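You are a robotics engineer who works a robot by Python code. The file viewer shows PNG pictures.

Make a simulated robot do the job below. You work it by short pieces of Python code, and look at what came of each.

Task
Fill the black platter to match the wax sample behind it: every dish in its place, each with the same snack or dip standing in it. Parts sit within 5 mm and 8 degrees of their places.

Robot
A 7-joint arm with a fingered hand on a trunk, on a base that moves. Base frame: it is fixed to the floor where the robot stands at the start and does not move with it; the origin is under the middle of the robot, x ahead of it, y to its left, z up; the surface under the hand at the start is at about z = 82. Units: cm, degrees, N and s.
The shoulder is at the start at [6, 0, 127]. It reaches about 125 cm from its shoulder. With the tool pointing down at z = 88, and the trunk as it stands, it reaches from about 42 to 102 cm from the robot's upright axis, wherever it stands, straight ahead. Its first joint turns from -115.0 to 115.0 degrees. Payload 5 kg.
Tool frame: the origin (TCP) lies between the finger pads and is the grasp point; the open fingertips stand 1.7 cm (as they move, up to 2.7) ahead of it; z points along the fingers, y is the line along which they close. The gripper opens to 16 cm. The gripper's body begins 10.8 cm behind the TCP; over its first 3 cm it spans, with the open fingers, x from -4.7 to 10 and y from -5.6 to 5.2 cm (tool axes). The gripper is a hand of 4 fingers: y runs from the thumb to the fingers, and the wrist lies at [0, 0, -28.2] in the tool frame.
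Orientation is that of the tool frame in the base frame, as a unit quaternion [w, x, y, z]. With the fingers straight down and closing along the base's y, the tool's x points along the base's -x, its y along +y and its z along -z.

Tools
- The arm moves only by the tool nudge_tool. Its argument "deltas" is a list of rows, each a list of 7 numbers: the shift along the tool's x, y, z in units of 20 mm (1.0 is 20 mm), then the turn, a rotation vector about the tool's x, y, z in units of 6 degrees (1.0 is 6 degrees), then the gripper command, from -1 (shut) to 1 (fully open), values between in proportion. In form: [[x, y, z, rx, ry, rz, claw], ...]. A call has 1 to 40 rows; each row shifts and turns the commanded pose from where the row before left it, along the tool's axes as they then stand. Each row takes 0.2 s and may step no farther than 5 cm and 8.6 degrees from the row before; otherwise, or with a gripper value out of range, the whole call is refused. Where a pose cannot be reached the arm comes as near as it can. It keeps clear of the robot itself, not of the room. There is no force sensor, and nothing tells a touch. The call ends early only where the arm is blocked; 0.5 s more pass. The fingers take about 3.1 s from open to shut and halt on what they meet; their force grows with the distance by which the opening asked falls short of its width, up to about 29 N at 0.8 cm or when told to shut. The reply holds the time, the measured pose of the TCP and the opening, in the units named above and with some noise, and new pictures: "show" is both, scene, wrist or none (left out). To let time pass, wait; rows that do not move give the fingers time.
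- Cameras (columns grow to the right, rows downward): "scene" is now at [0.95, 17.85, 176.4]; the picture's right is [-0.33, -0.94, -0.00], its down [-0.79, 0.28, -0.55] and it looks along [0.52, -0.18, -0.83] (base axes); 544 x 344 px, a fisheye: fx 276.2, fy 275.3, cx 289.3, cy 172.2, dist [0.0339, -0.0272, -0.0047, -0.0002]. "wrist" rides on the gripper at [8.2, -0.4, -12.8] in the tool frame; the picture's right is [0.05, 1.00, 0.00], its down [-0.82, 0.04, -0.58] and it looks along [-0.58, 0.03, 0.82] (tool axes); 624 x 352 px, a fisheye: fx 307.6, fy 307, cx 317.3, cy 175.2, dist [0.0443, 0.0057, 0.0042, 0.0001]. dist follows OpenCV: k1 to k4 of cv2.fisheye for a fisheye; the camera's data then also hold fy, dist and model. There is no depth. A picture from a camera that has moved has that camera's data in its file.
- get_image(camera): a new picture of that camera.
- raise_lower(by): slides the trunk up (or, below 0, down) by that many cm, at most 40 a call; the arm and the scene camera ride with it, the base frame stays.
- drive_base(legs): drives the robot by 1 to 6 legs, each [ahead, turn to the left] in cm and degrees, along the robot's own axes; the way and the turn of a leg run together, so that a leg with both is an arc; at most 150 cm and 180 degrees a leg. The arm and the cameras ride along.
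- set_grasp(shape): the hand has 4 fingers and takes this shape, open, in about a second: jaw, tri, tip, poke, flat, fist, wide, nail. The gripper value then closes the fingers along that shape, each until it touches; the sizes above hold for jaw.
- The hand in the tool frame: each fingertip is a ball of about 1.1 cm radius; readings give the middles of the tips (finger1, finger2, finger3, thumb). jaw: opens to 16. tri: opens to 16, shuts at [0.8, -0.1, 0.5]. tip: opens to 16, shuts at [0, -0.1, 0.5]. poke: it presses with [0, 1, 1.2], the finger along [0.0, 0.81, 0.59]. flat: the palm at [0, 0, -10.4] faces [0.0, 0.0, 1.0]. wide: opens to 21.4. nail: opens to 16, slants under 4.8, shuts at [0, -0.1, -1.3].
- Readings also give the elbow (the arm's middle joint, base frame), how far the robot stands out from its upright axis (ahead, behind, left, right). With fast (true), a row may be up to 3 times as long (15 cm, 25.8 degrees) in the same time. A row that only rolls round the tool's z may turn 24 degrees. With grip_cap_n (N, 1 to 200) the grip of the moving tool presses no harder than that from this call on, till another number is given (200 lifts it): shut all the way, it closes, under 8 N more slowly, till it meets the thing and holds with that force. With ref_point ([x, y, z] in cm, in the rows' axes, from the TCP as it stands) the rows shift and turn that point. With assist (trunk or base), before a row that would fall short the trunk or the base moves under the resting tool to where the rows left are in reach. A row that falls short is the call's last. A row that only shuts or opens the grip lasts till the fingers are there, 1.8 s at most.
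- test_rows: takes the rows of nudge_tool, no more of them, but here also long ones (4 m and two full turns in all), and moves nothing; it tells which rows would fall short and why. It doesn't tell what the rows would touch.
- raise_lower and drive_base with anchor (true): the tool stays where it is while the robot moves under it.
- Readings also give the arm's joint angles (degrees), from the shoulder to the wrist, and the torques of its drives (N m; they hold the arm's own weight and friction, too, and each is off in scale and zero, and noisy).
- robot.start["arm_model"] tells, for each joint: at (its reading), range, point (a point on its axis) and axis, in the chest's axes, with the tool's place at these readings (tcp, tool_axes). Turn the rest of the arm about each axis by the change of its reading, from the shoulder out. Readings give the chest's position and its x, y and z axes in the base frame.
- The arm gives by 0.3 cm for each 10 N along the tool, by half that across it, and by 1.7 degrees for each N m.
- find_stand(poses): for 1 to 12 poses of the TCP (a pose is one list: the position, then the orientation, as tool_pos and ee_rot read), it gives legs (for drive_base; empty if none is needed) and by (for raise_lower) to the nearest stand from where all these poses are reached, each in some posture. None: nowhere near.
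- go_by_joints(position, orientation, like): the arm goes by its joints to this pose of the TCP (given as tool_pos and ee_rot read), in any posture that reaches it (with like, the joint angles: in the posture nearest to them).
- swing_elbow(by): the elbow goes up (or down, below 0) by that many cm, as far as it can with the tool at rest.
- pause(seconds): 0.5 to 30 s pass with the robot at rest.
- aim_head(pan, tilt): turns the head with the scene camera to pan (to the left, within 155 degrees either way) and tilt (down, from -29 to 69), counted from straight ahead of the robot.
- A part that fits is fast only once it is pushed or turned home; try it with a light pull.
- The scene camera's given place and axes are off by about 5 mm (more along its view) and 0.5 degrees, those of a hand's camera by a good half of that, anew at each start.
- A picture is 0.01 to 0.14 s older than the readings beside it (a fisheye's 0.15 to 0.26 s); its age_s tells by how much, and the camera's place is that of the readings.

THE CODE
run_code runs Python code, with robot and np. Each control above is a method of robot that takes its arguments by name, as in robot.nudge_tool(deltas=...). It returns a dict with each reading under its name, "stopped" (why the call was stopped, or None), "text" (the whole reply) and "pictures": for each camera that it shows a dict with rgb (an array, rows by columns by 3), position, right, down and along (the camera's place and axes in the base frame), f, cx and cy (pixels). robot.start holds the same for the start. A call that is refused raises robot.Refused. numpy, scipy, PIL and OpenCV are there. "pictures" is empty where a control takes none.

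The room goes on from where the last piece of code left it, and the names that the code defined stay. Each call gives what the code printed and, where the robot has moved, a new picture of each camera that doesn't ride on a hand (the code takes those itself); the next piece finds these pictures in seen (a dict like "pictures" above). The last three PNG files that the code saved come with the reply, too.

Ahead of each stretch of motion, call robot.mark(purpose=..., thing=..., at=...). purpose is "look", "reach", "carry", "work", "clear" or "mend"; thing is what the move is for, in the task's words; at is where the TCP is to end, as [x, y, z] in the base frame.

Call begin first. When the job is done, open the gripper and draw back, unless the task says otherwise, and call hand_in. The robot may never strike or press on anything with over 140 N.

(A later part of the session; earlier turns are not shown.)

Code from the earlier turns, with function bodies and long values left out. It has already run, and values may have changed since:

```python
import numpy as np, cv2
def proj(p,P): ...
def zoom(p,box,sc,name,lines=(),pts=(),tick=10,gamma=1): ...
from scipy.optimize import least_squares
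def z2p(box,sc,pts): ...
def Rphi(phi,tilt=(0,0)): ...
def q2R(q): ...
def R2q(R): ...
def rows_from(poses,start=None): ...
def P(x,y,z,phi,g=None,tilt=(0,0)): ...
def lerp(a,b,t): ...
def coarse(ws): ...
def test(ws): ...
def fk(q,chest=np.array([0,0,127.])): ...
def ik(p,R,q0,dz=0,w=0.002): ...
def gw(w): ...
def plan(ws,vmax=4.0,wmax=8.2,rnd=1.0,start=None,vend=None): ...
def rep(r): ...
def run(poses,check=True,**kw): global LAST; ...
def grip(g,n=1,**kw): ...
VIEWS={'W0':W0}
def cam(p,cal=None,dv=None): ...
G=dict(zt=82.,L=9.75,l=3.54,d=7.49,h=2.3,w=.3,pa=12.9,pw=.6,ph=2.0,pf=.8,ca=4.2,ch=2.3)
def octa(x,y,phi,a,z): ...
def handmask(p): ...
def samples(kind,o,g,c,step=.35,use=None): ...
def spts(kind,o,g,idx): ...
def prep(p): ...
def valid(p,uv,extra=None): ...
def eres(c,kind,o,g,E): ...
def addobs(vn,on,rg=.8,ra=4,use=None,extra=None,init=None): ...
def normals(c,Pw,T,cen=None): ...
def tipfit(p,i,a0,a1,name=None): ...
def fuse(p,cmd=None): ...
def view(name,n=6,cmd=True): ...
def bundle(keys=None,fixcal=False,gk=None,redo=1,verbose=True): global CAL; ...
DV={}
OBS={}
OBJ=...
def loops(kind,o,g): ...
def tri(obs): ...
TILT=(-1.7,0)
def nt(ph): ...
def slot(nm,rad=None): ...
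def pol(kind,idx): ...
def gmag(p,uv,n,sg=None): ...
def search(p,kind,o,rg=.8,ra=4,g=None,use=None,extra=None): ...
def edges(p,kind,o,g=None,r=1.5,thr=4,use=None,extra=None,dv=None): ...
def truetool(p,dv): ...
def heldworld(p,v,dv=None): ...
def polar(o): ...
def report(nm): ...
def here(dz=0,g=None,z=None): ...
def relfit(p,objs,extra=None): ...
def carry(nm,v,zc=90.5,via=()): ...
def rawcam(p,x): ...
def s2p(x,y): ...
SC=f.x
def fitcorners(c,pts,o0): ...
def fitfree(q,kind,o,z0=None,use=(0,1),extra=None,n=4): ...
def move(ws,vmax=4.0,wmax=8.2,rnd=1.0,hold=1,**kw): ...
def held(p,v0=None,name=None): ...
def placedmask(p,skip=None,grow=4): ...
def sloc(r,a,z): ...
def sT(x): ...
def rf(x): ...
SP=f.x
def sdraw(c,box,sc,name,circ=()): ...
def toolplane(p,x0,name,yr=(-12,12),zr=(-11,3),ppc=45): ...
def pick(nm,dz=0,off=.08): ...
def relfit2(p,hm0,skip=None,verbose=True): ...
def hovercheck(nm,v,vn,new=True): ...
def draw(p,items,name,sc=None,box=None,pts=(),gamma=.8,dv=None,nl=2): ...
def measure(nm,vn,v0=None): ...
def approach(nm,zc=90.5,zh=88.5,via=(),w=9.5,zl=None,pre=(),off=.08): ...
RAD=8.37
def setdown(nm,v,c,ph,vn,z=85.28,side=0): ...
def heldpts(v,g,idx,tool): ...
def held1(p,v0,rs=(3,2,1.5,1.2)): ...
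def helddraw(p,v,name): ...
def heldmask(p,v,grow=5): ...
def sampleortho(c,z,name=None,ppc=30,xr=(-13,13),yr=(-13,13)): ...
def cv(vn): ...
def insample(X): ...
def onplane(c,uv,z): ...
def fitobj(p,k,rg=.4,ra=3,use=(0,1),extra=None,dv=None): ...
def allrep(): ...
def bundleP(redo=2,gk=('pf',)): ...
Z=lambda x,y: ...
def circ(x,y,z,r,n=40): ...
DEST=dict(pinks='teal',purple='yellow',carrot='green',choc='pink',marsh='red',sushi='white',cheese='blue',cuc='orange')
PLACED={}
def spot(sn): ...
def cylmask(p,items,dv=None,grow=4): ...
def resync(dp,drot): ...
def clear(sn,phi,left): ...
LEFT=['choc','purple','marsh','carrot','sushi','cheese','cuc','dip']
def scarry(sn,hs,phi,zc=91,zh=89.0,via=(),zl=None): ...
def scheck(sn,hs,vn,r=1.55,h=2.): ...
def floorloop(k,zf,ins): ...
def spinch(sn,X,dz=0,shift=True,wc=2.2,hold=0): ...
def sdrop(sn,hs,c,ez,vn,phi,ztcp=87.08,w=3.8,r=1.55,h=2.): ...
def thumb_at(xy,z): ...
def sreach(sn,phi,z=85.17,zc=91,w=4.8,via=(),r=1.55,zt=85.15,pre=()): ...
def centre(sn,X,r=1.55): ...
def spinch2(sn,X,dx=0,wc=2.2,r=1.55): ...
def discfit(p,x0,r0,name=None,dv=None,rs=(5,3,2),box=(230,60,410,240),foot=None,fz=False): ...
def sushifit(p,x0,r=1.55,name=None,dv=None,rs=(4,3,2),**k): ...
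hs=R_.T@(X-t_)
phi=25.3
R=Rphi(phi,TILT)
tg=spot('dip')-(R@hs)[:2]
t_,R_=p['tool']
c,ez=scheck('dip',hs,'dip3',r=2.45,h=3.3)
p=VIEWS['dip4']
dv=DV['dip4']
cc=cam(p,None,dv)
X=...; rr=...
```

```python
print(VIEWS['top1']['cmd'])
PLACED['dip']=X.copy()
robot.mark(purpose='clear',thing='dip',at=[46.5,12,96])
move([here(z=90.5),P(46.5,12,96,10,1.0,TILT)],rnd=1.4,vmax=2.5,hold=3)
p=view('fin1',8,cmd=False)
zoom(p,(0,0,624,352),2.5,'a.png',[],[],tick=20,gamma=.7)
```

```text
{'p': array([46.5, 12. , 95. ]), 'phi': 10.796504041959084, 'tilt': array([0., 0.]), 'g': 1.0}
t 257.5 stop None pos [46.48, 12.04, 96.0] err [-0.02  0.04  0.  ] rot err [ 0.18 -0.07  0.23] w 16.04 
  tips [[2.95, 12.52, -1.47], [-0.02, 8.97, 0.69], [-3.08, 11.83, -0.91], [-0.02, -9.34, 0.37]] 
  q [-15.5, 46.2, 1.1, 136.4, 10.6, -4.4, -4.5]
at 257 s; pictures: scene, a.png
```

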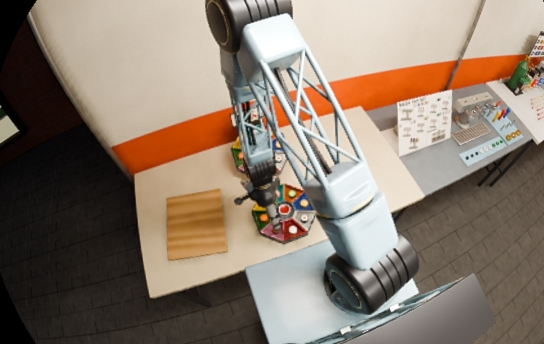

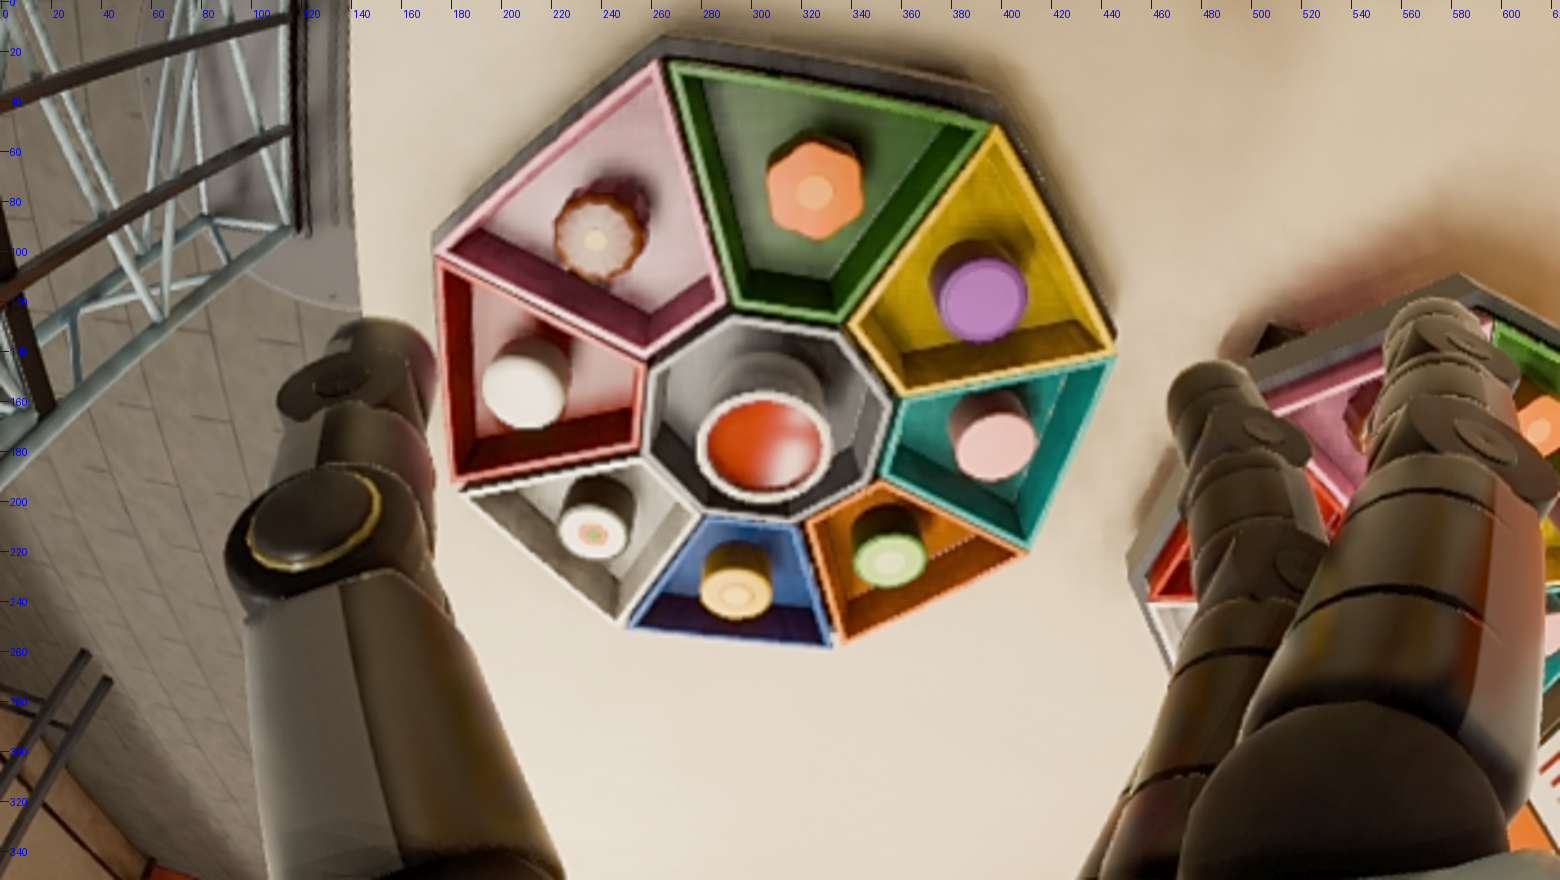

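```python
p=VIEWS['fin1']
items=[(v,1.7 if k!='dip' else 2.5,2 if k!='dip' else 3.3) for k,v in PLACED.items()]
m=cylmask(p,items,grow=3); dv,Es=relfit2(p,m); DV['fin1']=dv
for o in Es: OBS['fin1',o]=Es[o]
draw(p,[OBJ['plat']]+[OBJ[k] for k in OBJ if k.endswith('P')],'b.png',box=(160,0,460,270),gamma=.6,dv=dv,sc=4.5)
```

```text
dv [ 0.   -0.01  0.41 -0.16  0.09  0.02] [964, 756, 980, 970, 796] {'plat': (44, 0.27), 'blueP': (104, 0.3), 'greenP': (153, 0.35), 'tealP': (111, 0.17), 'yellowP': (139, 0.54), 'pinkP': (132, 0.15), 'redP': (123, 0.33), 'orangeP': (141, 0.48), 'whiteP': (111, 0.23), 'ctrP': (97, 0.71)}
at 257 s; pictures: b.png
```

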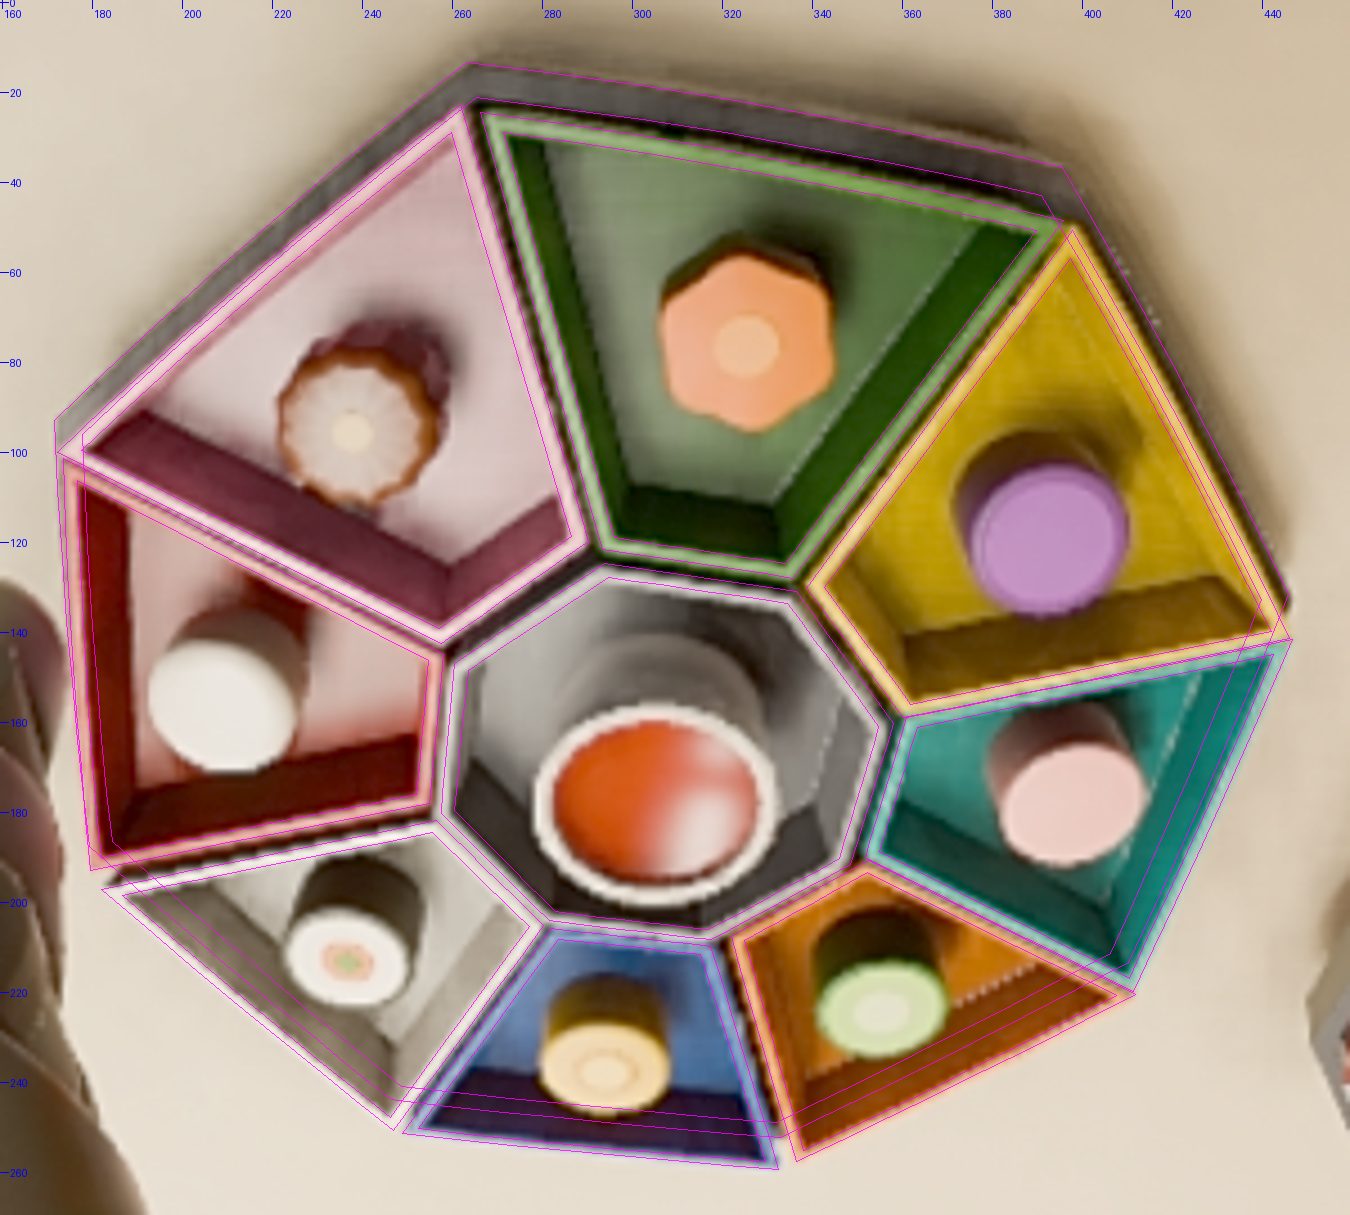

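```python
import copy
OBJ0=copy.deepcopy(OBJ); G0=dict(G); DV0=copy.deepcopy(DV)
vs=['carrot3','carrot4','sushi3','sushi4','purple3','purple4','dip3','dip4','fin1']
keys=[k for k in OBS if k[0] in vs]
bundle(keys,fixcal=True,gk=['pf'],redo=2,verbose=True); allrep(); print(RAD)
p=VIEWS['fin1']; draw(p,[OBJ['plat']]+[OBJ[k] for k in OBJ if k.endswith('P')],'b.png',box=(160,0,460,270),gamma=.6,dv=DV['fin1'],sc=4.5)
```

```text
CAL [-0.07  0.02  0.11 -0.29 -0.01  0.25] sd [0.3 0.3 0.3 0.3 0.3 0.4]
{'pf': (0.87, 0.02)}
{'blueP': [47.86, -4.25, -86.86], 'ctrP': [47.37, 4.09, 2.5], 'greenP': [46.9, 12.55, 92.31], 'orangeP': [53.81, -1.27, -41.93], 'pinkP': [40.97, 9.99, 138.03], 'plat': [47.27, 4.28, 3.02], 'redP': [38.93, 3.93, 181.92], 'tealP': [55.72, 4.78, 3.04], 'whiteP': [41.75, -2.14, -132.33], 'yellowP': [53.0, 10.42, 48.05]}
{'carrot3/blueP': 0.21, 'carrot3/greenP': 0.24, 'carrot3/tealP': 0.43, 'carrot3/yellowP': 0.32, 'carrot3/pinkP': 0.25, 'carrot3/redP': 0.24, 'carrot3/orangeP': 0.26, 'carrot3/whiteP': 0.28, 'carrot3/ctrP': 0.22, 'carrot4/plat': 0.27, 'carrot4/blueP': 0.23, 'carrot4/greenP': 0.26, 'carrot4/tealP': 0.46, 'carrot4/yellowP': 0.31, 'carrot4/pinkP': 0.28, 'carrot4/redP': 0.12, 'carrot4/orangeP': 0.23, 'carrot4/whiteP': 0.28, 'carrot4/ctrP': 0.2, 'sushi3/plat': 0.19, 'sushi3/blueP': 0.56, 'sushi3/greenP': 0.54, 'sushi3/tealP': 0.51, 'sushi3/yellowP': 0.42, 'sushi3/pinkP': 0.35, 'sushi3/redP': 0.47, 'sushi3/orangeP': 0.24, 'sushi3/whiteP': 0.29, 'sushi3/ctrP': 0.26, 'sushi4/plat': 0.24, 'sushi4/blueP': 0.53, 'sushi4/tealP': 0.48, 'sushi4/yellowP': 0.34, 'sushi4/pinkP': 0.34, 'sushi4/redP': 0.5, 'sushi4/orangeP': 0.23, 'sushi4/whiteP': 0.35, 'sushi4/ctrP': 0.28, 'purple3/plat': 0.23, 'purple3/blueP': 0.27, 'purple3/greenP': 0.19, 'purple3/tealP': 0.2, 'purple3/yellowP':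 0.3, 'purple3/pinkP': 0.23, 'purple3/redP': 0.22, 'purple3/orangeP': 0.54, 'purple3/whiteP': 0.27, 'purple3/ctrP': 0.25, 'purple4/plat': 0.34, 'purple4/blueP': 0.25, 'purple4/greenP': 0.23, 'purple4/tealP': 0.32, 'purple4/yellowP': 0.21, 'purple4/pinkP': 0.26, 'purple4/redP': 0.22, 'purple4/orangeP': 0.57, 'purple4/whiteP': 0.3, 'purple4/ctrP': 0.28, 'dip3/blueP': 0.39, 'dip3/greenP': 0.2, 'dip3/tealP': 0.35, 'dip3/yellowP': 0.32, 'dip3/pinkP': 0.21, 'dip3/redP': 0.2, 'dip3/orangeP': 0.13, 'dip3/whiteP': 0.28, 'dip3/ctrP': 0.29, 'dip4/blueP': 0.35, 'dip4/greenP': 0.25, 'dip4/tealP': 0.33, 'dip4/yellowP': 0.33, 'dip4/pinkP': 0.16, 'dip4/redP': 0.25, 'dip4/orangeP': 0.23, 'dip4/whiteP': 0.41, 'dip4/ctrP': 0.48, 'fin1/plat': 0.55, 'fin1/blueP': 0.44, 'fin1/greenP': 0.32, 'fin1/tealP': 0.26, 'fin1/yellowP': 0.31, 'fin1/pinkP': 0.29, 'fin1/redP': 0.42, 'fin1/orangeP': 0.51, 'fin1/whiteP': 0.32, 'fin1/ctrP': 0.69} tips [0.]
blue radius 8.55 side 0.15 turn 0.1
white radius 8.47 side 0.19 turn -0.3
orange radius 8.57 side 0.25 turn 0.1
teal radius 8.47 side 0.06 turn 0.0
yellow radius 8.40 side -0.15 turn 0.0
green radius 8.28 side -0.07 turn -0.7
pink radius 8.51 side -0.03 turn 0.0
red radius 8.34 side -0.09 turn -1.1
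ctr [ 0.1  -0.19 -0.52] plat [47.27  4.28  3.02] mean of wedges [47.37  4.25]
8.37
at 257 s; pictures: b.png
```

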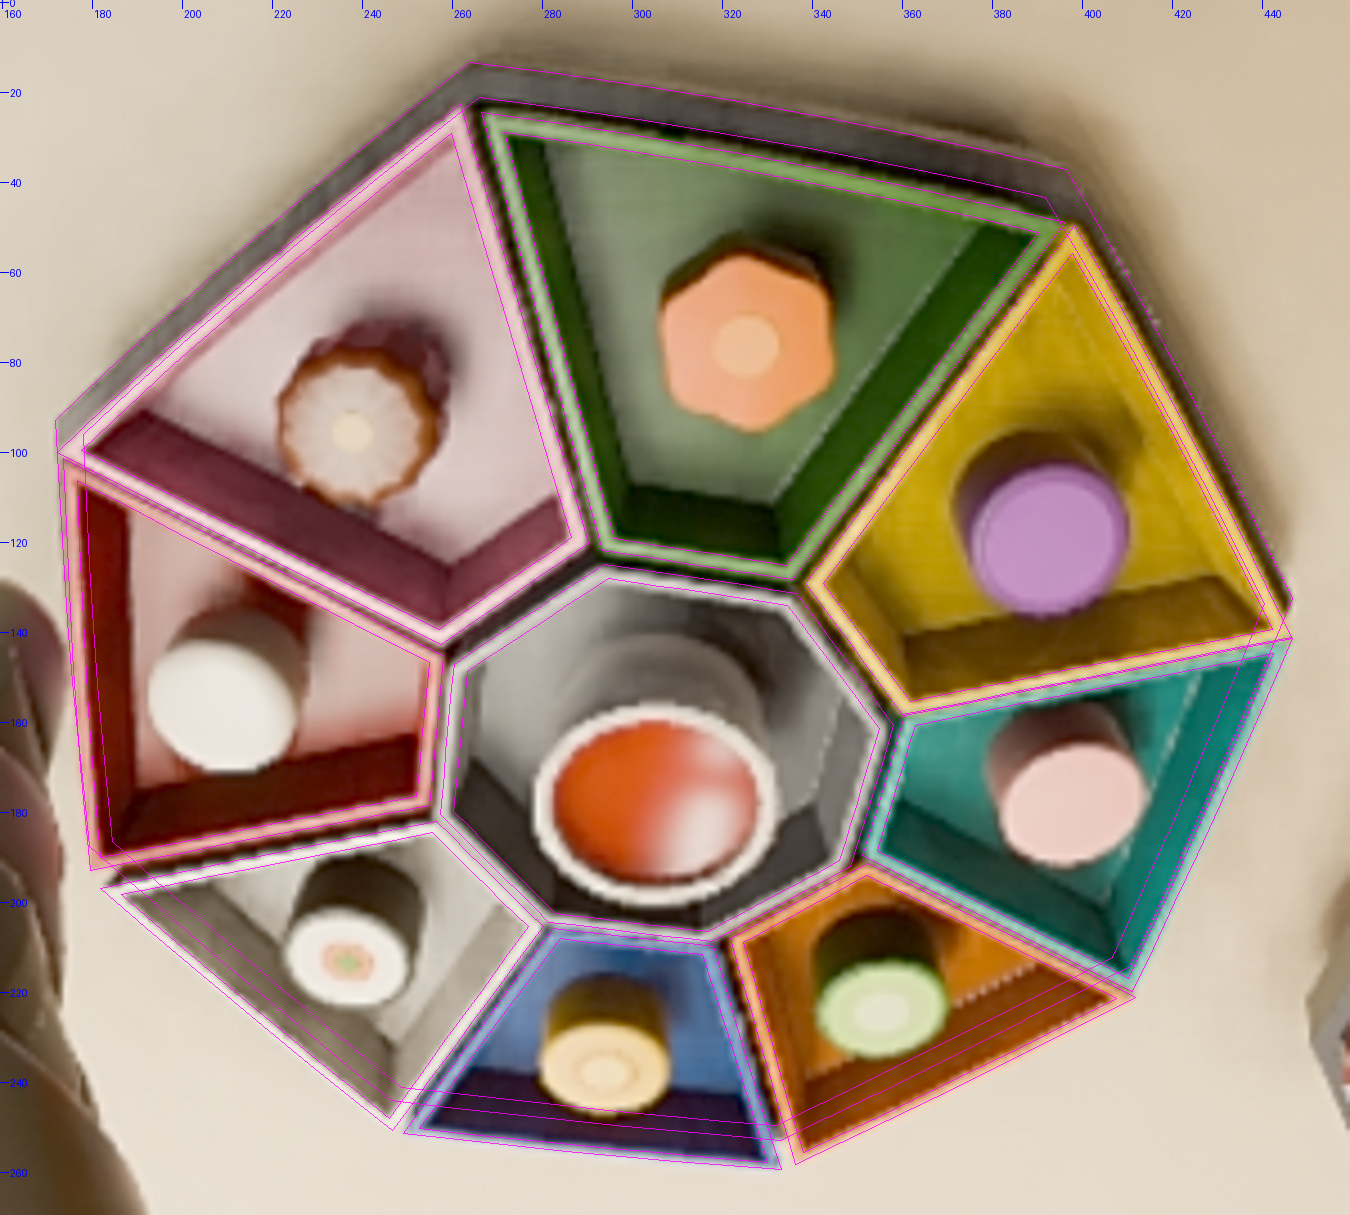

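```python
def px(u,v): return (160+u/4.5-.5+0.5, v/4.5)
from PIL import Image
p=VIEWS['fin1']; cf=cam(p,None,DV['fin1'])
tiles=[]
for sn,X0 in PLACED.items():
    X0=X0+np.r_[.1,.09,0]; row=[]
    for vn in ['fin1','dip4','dip3','purple4','sushi4','sushi3','carrot4']:
        c=cam(VIEWS[vn],None,DV[vn]); uv=proj(c,X0[None])[0]
        print(sn,vn,uv.round(1),end=' | ')
    print()
```

```text
pinks fin1 [399.1 179.6] | pinks dip4 [447.6 188.8] | pinks dip3 [436.6 168.1] | pinks purple4 [279.  222.4] | pinks sushi4 [355.4 302.5] | pinks sushi3 [353.4 286.9] | pinks carrot4 [196.4 247.2] | 
choc fin1 [237.   96.4] | choc dip4 [247.3 -27.9] | choc dip3 [258.1 -26.3] | choc purple4 [127.  -30.6] | choc sushi4 [509.3 174.6] | choc sushi3 [495.1 162.8] | choc carrot4 [271.5  12.6] | 
cuc fin1 [355.3 225.2] | cuc dip4 [361.9 242.7] | cuc dip3 [358.8 219.4] | cuc purple4 [192.2 246. ] | cuc sushi4 [288.5 279.2] | cuc sushi3 [290.3 262.9] | cuc carrot4 [108.3 215.3] | 
cheese fin1 [294. 238.] | cheese dip4 [264.9 244.1] | cheese dip3 [269.4 220.6] | cheese purple4 [107.  218.4] | cheese sushi4 [257.6 217.8] | cheese sushi3 [262.4 202.7] | cheese carrot4 [ 46.1 141. ] | 
marsh fin1 [209.7 156. ] | marsh dip4 [164.2  75.4] | marsh dip3 [182.7  63. ] | marsh purple4 [46.3 40. ] | marsh sushi4 [447.1 121.5] | marsh sushi3 [434.9 112.9] | marsh carrot4 [141.1 -29.3] | 
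carrot fin1 [326.8  76.5] | carrot dip4 [411.3 -12.9] | carrot dip3 [399.2 -13.5] | carrot purple4 [270.1  20.8] | carrot sushi4 [487.5 245.7] | carrot sushi3 [477.5 231.6] | carrot carrot4 [321.8 144.3] | 
sushi fin1 [236.9 213.1] | sushi dip4 [185.2 187. ] | sushi dip3 [197.7 165.6] | sushi purple4 [ 47.1 144.1] | sushi sushi4 [320.8 141.3] | sushi sushi3 [320.6 130.8] | sushi carrot4 [46.6 41.2] | 
purple fin1 [393.6 121.3] | purple dip4 [477.3  96.8] | purple dip3 [460.6  82.8] | purple purple4 [319.4 144.5] | purple sushi4 [425.4 290.6] | purple sushi3 [419.7 275.5] | purple carrot4 [273.8 227.1] | 
dip fin1 [306.  179.3] | dip dip4 [320.9 153.5] | dip dip3 [321.1 132.1] | dip purple4 [151.5 152.4] | dip sushi4 [391.6 247.5] | dip sushi3 [386.2 230.6] | dip carrot4 [152.2 149.8] |
at 257 s; pictures: none, as the robot has not moved
```

```python
SPEC={'pinks':(1.5,['fin1','purple4','purple3','sushi4','sushi3']),'cuc':(1.47,['fin1','dip4','dip3','sushi4','sushi3']),'cheese':(1.48,['fin1','dip4','dip3']),
'marsh':(1.45,['fin1','dip4','dip3','purple4','sushi4','sushi3']),'choc':(.35,['fin1','sushi4','sushi3','carrot4']),'carrot':(.55,['fin1','purple4','carrot4']),
'sushi':(1.367,['fin1','purple4','purple3','sushi4']),'purple':(1.29,['fin1','dip3','dip4','purple4']),'dip':(2.085,['fin1','dip4'])}
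an=np.radians(np.arange(0,360,6.)); FIN={}
def cpts(w): return np.stack([w[0]+w[3]*np.cos(an),w[1]+w[3]*np.sin(an),np.full(len(an),w[2])],1)
rowsI=[]
for sn,(r0,vs_) in SPEC.items():
    w=np.r_[PLACED[sn]+[.08,.08,0],r0]; z0=w[2]; cs={v:cam(VIEWS[v],None,DV[v]) for v in vs_}
    for rr in (3.5,2.5,2,1.5):
        E={}
        for v in vs_:
            p=VIEWS[v]; prep(p); uv,nn=normals(cs[v],cpts(w),np.stack([-np.sin(an),np.cos(an),0*an],1),w[:3])
            s=np.arange(-rr,rr+.01,.1); m=gmag(p,uv[None]+s[:,None,None]*nn[None],nn); j=m.argmax(0); ok=(j>0)&(j<len(s)-1)&(m.max(0)>2); E[v]=(uv+s[j][:,None]*nn,nn,ok)
        w=least_squares(lambda w:np.r_[np.concatenate([((proj(cs[v],cpts(w))-e)*nn).sum(1)[ok] for v,(e,nn,ok) in E.items()])],w,loss='cauchy',f_scale=.5).x
    FIN[sn]=w
    ims=[]
    for v in vs_:
        uv=proj(cs[v],w[None,:3])[0]; h=40 if sn!='dip' else 55; u0=int(np.clip(uv[0]-h,0,624-2*h)); v0=int(np.clip(uv[1]-h,0,352-2*h))
        ims.append(zoom(VIEWS[v],(u0,v0,u0+2*h,v0+2*h),160/(2*h),None,[proj(cs[v],circ(*w))],[],tick=0,gamma=.7))
    rowsI.append(ims)
    if sn=='dip': print(sn,w.round(2),'vs dish',(w[:2]-OBJ['ctrP'][1][:2]).round(2),'vs platter',(w[:2]-OBJ['plat'][1][:2]).round(2)); continue
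    o=OBJ[DEST[sn]+'P'][1]; n,t=nt(o[2]); d=w[:2]-o[:2]-.6*n; s=slot(DEST[sn],8.93); n2,t2=nt(s[2]); d2=w[:2]-s[:2]
    print(sn,w.round(2),'vs dish rad %.2f side %.2f (%.2f)'%(d@n,d@t,np.hypot(*d)),' vs platter rad %.2f side %.2f (%.2f)'%(d2@n2,d2@t2,np.hypot(*d2)))
I=Image.new('RGB',(160*9,160*6))
for i,ims in enumerate(rowsI):
    for j,im in enumerate(ims): I.paste(im,(160*i,160*j))
I.save('a.png')
```

```text
pinks [56.22  4.86 85.09  1.6 ] vs dish rad -0.10 side 0.05 (0.11)  vs platter rad 0.04 side 0.11 (0.11)
cuc [53.9  -1.73 85.11  1.54] vs dish rad -0.22 side -0.28 (0.36)  vs platter rad 0.02 side -0.03 (0.04)
cheese [47.82 -5.02 85.05  1.59] vs dish rad 0.16 side -0.09 (0.18)  vs platter rad 0.38 side 0.06 (0.39)
marsh [38.19  3.56 84.87  1.58] vs dish rad 0.15 side 0.34 (0.38)  vs platter rad 0.17 side 0.24 (0.30)
choc [40.42 10.14 85.14  0.4 ] vs dish rad -0.10 side 0.25 (0.27)  vs platter rad 0.08 side 0.22 (0.24)
carrot [46.95 13.05 85.13  0.55] vs dish rad -0.11 side -0.07 (0.13)  vs platter rad -0.16 side -0.15 (0.22)
sushi [41.36 -2.64 85.19  1.36] vs dish rad 0.03 side 0.05 (0.05)  vs platter rad 0.17 side 0.23 (0.29)
purple [53.49 10.49 85.18  1.41] vs dish rad -0.22 side -0.32 (0.39)  vs platter rad -0.15 side -0.47 (0.50)
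dip [47.22  4.12 86.64  2.04] vs dish [-0.15  0.03] vs platter [-0.05 -0.16]
at 257 s; pictures: a.png
```

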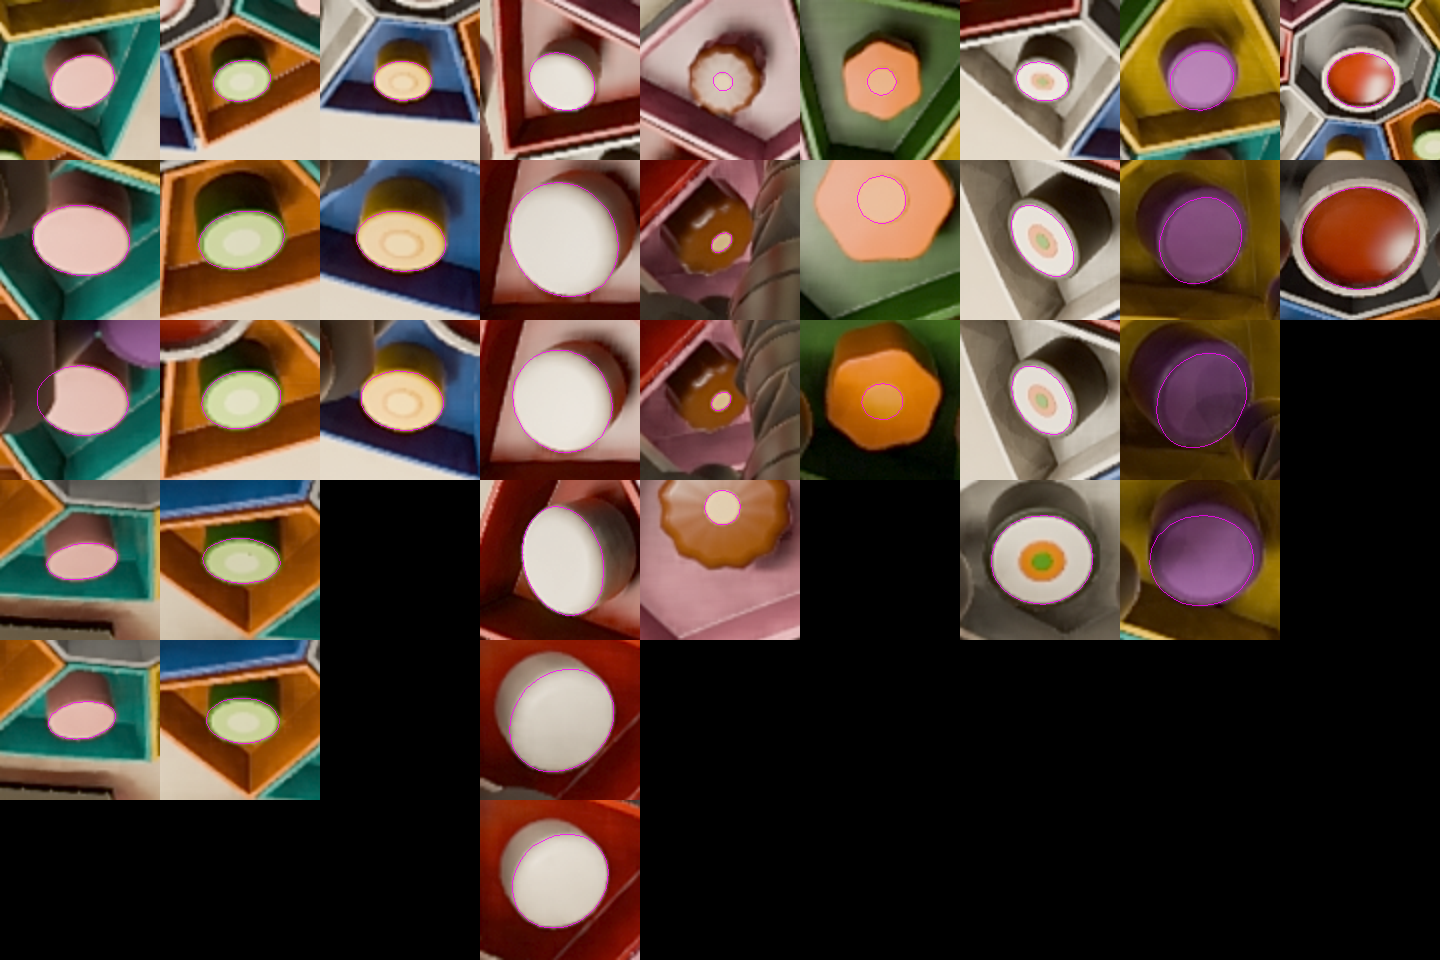

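```python
def rcyl(w,f):
    x,y,zt,zb,r=w; a=np.radians(np.arange(0,360,4.)); L=[]
    for th in (0,30,60,90):
        rr=r-f+f*np.cos(np.radians(th)); dz=f-f*np.sin(np.radians(th))
        for z in (zt-dz,zb+dz): L.append(np.stack([x+rr*np.cos(a),y+rr*np.sin(a),np.full(len(a),z)],1))
    return np.concatenate(L)
NA=np.radians(np.arange(0,360,6.)); NN=np.stack([np.cos(NA),np.sin(NA)],1)
def sil(c,w,f):
    uv=proj(c,rcyl(w,f)); s=uv@NN.T; return uv[s.argmax(0)],s.max(0)
def silfit(w,f,vs_,r0=1.58):
    cs={v:cam(VIEWS[v],None,DV[v]) for v in vs_}; w=np.array(w,float)
    for rr in (3,2,1.5,1.5):
        E={}
        for v in vs_:
            p=VIEWS[v]; prep(p); uv,_=sil(cs[v],w,f); s=np.arange(-rr,rr+.01,.1); m=gmag(p,uv[None]+s[:,None,None]*NN[None],NN); j=m.argmax(0); ok=(j>0)&(j<len(s)-1)&(m.max(0)>2.5); E[v]=(uv+s[j][:,None]*NN,ok)
        def rf(w): return np.r_[np.concatenate([(sil(cs[v],w,f)[1]-(e*NN).sum(1))[ok] for v,(e,ok) in E.items()]),(w[2]-85.12)/.03,(w[3]-83.1)/.03,(w[4]-r0)/.02]
        w=least_squares(rf,w,loss='cauchy',f_scale=.6).x
    ims=[]
    for v in vs_:
        uv=proj(cs[v],np.array([[w[0],w[1],84.3]]))[0]; h=45; u0=int(np.clip(uv[0]-h,0,624-2*h)); v0=int(np.clip(uv[1]-h,0,352-2*h))
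        S=sil(cs[v],w,f)[0]; ims.append(zoom(VIEWS[v],(u0,v0,u0+2*h,v0+2*h),270/(2*h),None,[np.r_[S,S[:1]]],[],tick=0,gamma=.6))
    return w,ims
def rep2(sn,w):
    o=OBJ[DEST[sn]+'P'][1]; n,t=nt(o[2]); d=w[:2]-o[:2]-.6*n; s=slot(DEST[sn],8.93); n2,t2=nt(s[2]); d2=w[:2]-s[:2]
    print(sn,w.round(2),'vs dish rad %.2f side %.2f (%.2f)'%(d@n,d@t,np.hypot(*d)),' vs platter rad %.2f side %.2f (%.2f)'%(d2@n2,d2@t2,np.hypot(*d2)))
I=Image.new('RGB',(270*6,270*4))
for i,(sn,f,vs_) in enumerate([('purple',.15,['fin1','dip3','dip4','purple4']),('marsh',.3,['fin1','dip4','dip3','purple4','sushi4','sushi3']),('cheese',.05,['fin1','dip4','dip3']),('cuc',.05,['fin1','dip4','dip3','sushi4','sushi3'])]):
    w,ims=silfit([*(FIN[sn][:2]+PLACED[sn][:2]+.09)/2,85.12,83.1,1.58],f,vs_); rep2(sn,w); FIN[sn+'S']=w
    for j,im in enumerate(ims): I.paste(im,(270*j,270*i))
I.save('a.png')
```

```text
purple [53.5  10.67 85.17 83.12  1.6 ] vs dish rad -0.08 side -0.21 (0.22)  vs platter rad -0.01 side -0.36 (0.36)
marsh [38.19  3.58 85.07 83.16  1.59] vs dish rad 0.15 side 0.32 (0.36)  vs platter rad 0.17 side 0.22 (0.28)
cheese [47.86 -5.11 85.01 83.1   1.57] vs dish rad 0.26 side -0.05 (0.26)  vs platter rad 0.48 side 0.10 (0.49)
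cuc [53.92 -1.72 85.19 82.93  1.48] vs dish rad -0.21 side -0.26 (0.33)  vs platter rad 0.03 side -0.01 (0.03)
at 257 s; pictures: a.png
```

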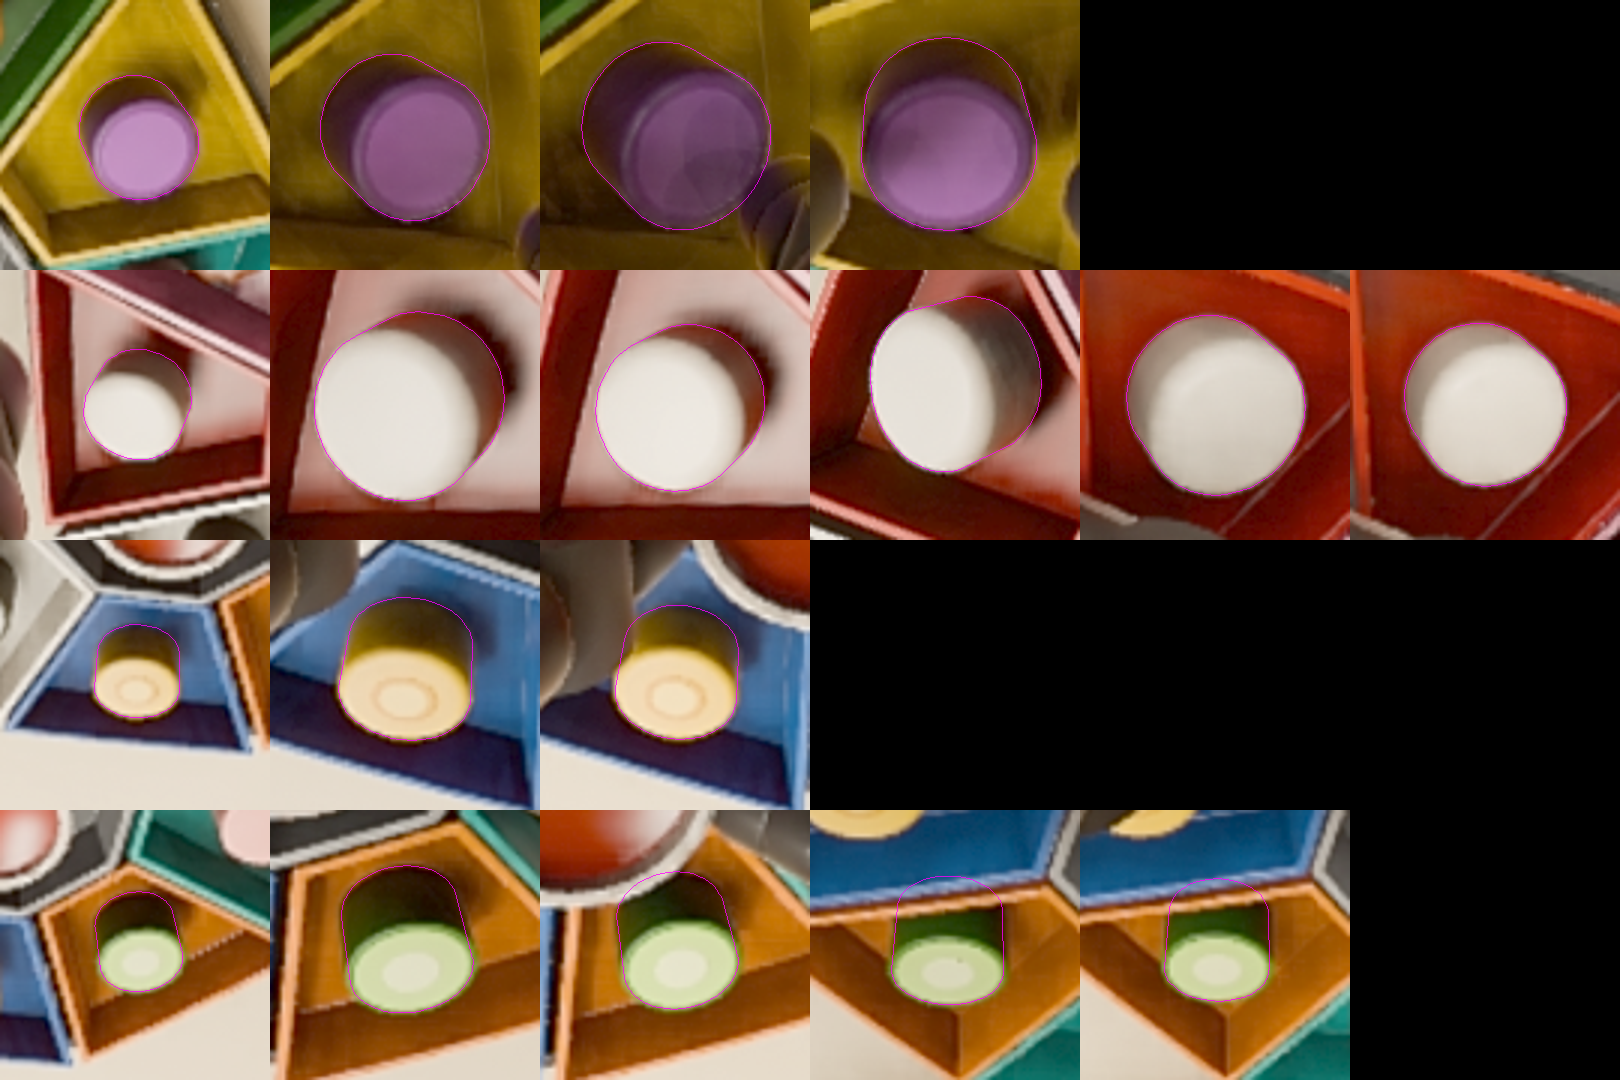

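```python
w=FIN['cheese'].copy(); ims=[]
for v in ['fin1','dip4','dip3','sushi4','sushi3','purple3']:
    c=cam(VIEWS[v],None,DV[v]); uv=proj(c,w[None,:3])[0]; h=28; u0=int(uv[0]-h); v0=int(uv[1]-h)
    ims.append(zoom(VIEWS[v],(u0,v0,u0+2*h,v0+2*h),500/(2*h),None,[proj(c,circ(*w)),proj(c,circ(*w[:3],.72))],[uv],tick=10,gamma=1.2))
I=Image.new('RGB',(1500,1000))
for j,im in enumerate(ims): I.paste(im,(500*(j%3),500*(j//3)))
I.save('a.png')
```

```text
at 257 s; pictures: a.png
```

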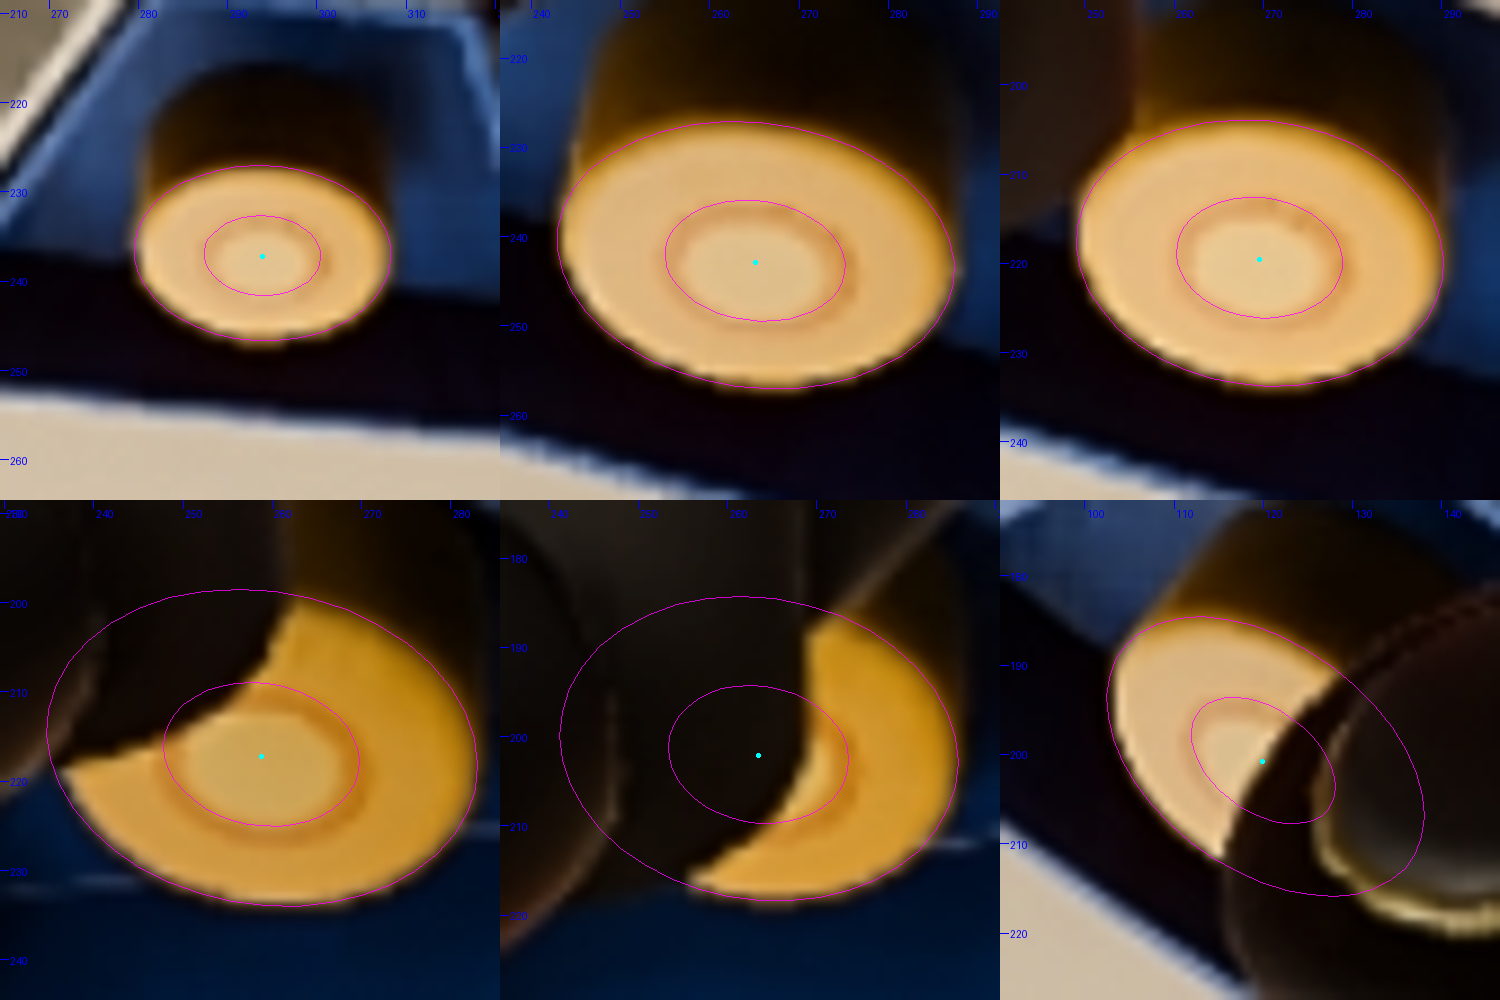

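```python
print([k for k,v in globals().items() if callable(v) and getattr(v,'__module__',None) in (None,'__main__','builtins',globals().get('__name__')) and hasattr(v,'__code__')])
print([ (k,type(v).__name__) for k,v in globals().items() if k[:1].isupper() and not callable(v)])
print(list(VIEWS.keys()))
for v in ['ch5','ch6','ch7','m5','m6','m7']: print(v,VIEWS[v]['cmd'],VIEWS[v]['tool'][0].round(2),(VIEWS[v]['tool'][0]+VIEWS[v]['tips']@VIEWS[v]['tool'][1].T)[3].round(2))
```

```text
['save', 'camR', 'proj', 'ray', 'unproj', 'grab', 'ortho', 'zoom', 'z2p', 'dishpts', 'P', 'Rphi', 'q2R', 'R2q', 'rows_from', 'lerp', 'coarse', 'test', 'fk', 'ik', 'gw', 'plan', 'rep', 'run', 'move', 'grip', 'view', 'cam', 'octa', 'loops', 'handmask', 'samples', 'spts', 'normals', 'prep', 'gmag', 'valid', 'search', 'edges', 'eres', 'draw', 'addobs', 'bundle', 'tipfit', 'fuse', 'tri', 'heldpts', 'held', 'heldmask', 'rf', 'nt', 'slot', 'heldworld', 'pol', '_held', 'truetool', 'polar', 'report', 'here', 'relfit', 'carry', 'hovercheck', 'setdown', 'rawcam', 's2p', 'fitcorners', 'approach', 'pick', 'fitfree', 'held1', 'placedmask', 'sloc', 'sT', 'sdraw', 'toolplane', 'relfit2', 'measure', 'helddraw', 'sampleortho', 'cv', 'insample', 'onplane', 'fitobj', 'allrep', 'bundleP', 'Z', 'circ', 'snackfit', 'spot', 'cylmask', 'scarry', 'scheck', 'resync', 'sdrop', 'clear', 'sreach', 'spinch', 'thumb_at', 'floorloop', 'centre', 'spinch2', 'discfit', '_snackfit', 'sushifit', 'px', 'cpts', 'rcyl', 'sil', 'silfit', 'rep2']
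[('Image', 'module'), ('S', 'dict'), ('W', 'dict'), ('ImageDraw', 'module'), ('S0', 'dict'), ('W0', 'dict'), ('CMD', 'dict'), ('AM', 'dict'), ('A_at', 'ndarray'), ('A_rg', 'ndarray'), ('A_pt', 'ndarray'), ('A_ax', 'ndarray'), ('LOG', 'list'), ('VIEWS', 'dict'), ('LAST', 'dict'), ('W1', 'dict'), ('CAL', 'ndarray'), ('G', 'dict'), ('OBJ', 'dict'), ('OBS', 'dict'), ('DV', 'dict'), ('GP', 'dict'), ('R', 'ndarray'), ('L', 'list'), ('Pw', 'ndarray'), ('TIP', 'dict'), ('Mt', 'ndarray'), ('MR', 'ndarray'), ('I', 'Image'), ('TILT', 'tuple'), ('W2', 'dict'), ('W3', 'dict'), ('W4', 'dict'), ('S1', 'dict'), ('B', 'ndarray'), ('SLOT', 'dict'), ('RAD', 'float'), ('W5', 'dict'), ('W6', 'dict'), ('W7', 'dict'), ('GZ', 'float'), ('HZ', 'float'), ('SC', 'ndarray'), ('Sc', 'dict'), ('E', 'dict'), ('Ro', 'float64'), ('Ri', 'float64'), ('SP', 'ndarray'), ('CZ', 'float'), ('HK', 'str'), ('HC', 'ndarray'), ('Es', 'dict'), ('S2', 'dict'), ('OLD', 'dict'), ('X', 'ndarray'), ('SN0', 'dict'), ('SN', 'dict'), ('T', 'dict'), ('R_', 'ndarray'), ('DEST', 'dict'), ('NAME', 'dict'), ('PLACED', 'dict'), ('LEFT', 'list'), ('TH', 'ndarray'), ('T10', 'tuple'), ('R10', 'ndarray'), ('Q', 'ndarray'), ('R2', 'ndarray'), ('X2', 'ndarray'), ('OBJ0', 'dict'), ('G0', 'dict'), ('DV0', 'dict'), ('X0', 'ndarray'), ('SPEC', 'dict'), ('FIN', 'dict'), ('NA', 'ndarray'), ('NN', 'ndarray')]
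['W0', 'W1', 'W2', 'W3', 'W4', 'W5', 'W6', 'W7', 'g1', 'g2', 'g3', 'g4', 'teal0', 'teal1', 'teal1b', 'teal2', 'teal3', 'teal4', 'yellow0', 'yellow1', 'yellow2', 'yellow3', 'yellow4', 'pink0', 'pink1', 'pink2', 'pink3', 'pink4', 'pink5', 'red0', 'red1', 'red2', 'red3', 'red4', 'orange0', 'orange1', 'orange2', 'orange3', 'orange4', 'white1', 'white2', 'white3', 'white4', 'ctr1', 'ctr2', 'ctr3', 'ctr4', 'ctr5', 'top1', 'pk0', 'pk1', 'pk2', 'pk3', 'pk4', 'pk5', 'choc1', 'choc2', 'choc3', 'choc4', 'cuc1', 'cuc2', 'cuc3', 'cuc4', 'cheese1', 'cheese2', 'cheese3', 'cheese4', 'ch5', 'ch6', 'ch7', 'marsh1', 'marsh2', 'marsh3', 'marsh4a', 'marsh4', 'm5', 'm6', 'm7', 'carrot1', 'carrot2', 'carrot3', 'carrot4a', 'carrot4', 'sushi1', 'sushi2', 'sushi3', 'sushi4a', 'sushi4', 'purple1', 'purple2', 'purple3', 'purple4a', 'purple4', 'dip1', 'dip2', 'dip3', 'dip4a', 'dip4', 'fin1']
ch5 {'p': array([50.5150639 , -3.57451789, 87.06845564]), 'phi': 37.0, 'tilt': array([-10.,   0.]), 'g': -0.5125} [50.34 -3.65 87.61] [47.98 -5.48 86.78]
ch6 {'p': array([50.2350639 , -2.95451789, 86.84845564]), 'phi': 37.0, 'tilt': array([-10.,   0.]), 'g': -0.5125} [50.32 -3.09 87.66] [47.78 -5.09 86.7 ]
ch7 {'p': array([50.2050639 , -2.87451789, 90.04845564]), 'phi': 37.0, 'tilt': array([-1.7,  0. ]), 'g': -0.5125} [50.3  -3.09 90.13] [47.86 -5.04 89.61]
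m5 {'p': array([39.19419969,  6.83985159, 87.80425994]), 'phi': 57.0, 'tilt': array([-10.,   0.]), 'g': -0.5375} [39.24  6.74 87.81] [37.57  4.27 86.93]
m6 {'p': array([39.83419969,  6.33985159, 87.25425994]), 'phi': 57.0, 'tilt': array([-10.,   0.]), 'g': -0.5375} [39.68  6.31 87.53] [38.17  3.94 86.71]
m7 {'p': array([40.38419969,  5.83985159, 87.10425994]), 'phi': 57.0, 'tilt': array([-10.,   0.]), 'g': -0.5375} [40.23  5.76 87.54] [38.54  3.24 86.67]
at 257 s; pictures: none, as the robot has not moved
```

```python
print(SP,SC)
ims=[]
for v in ['W0','W1','top1','teal4','yellow4','pk5','cuc4','purple4','sushi3','cheese4','orange4','teal3']:
    ims.append(zoom(VIEWS[v],(0,0,624,352),.8,None,[],[],tick=0,gamma=.7))
I=Image.new('RGB',(1500,1130))
for j,im in enumerate(ims): I.paste(im,(500*(j%3),282*(j//3)))
I.save('a.png')
```

```text
[77.70900933  5.14318534 88.12078725  1.72835075 18.65045134] [-0.26045259 -0.04026273  0.00494037 -0.05287329  0.08391422 -2.03752653]
at 257 s; pictures: a.png
```

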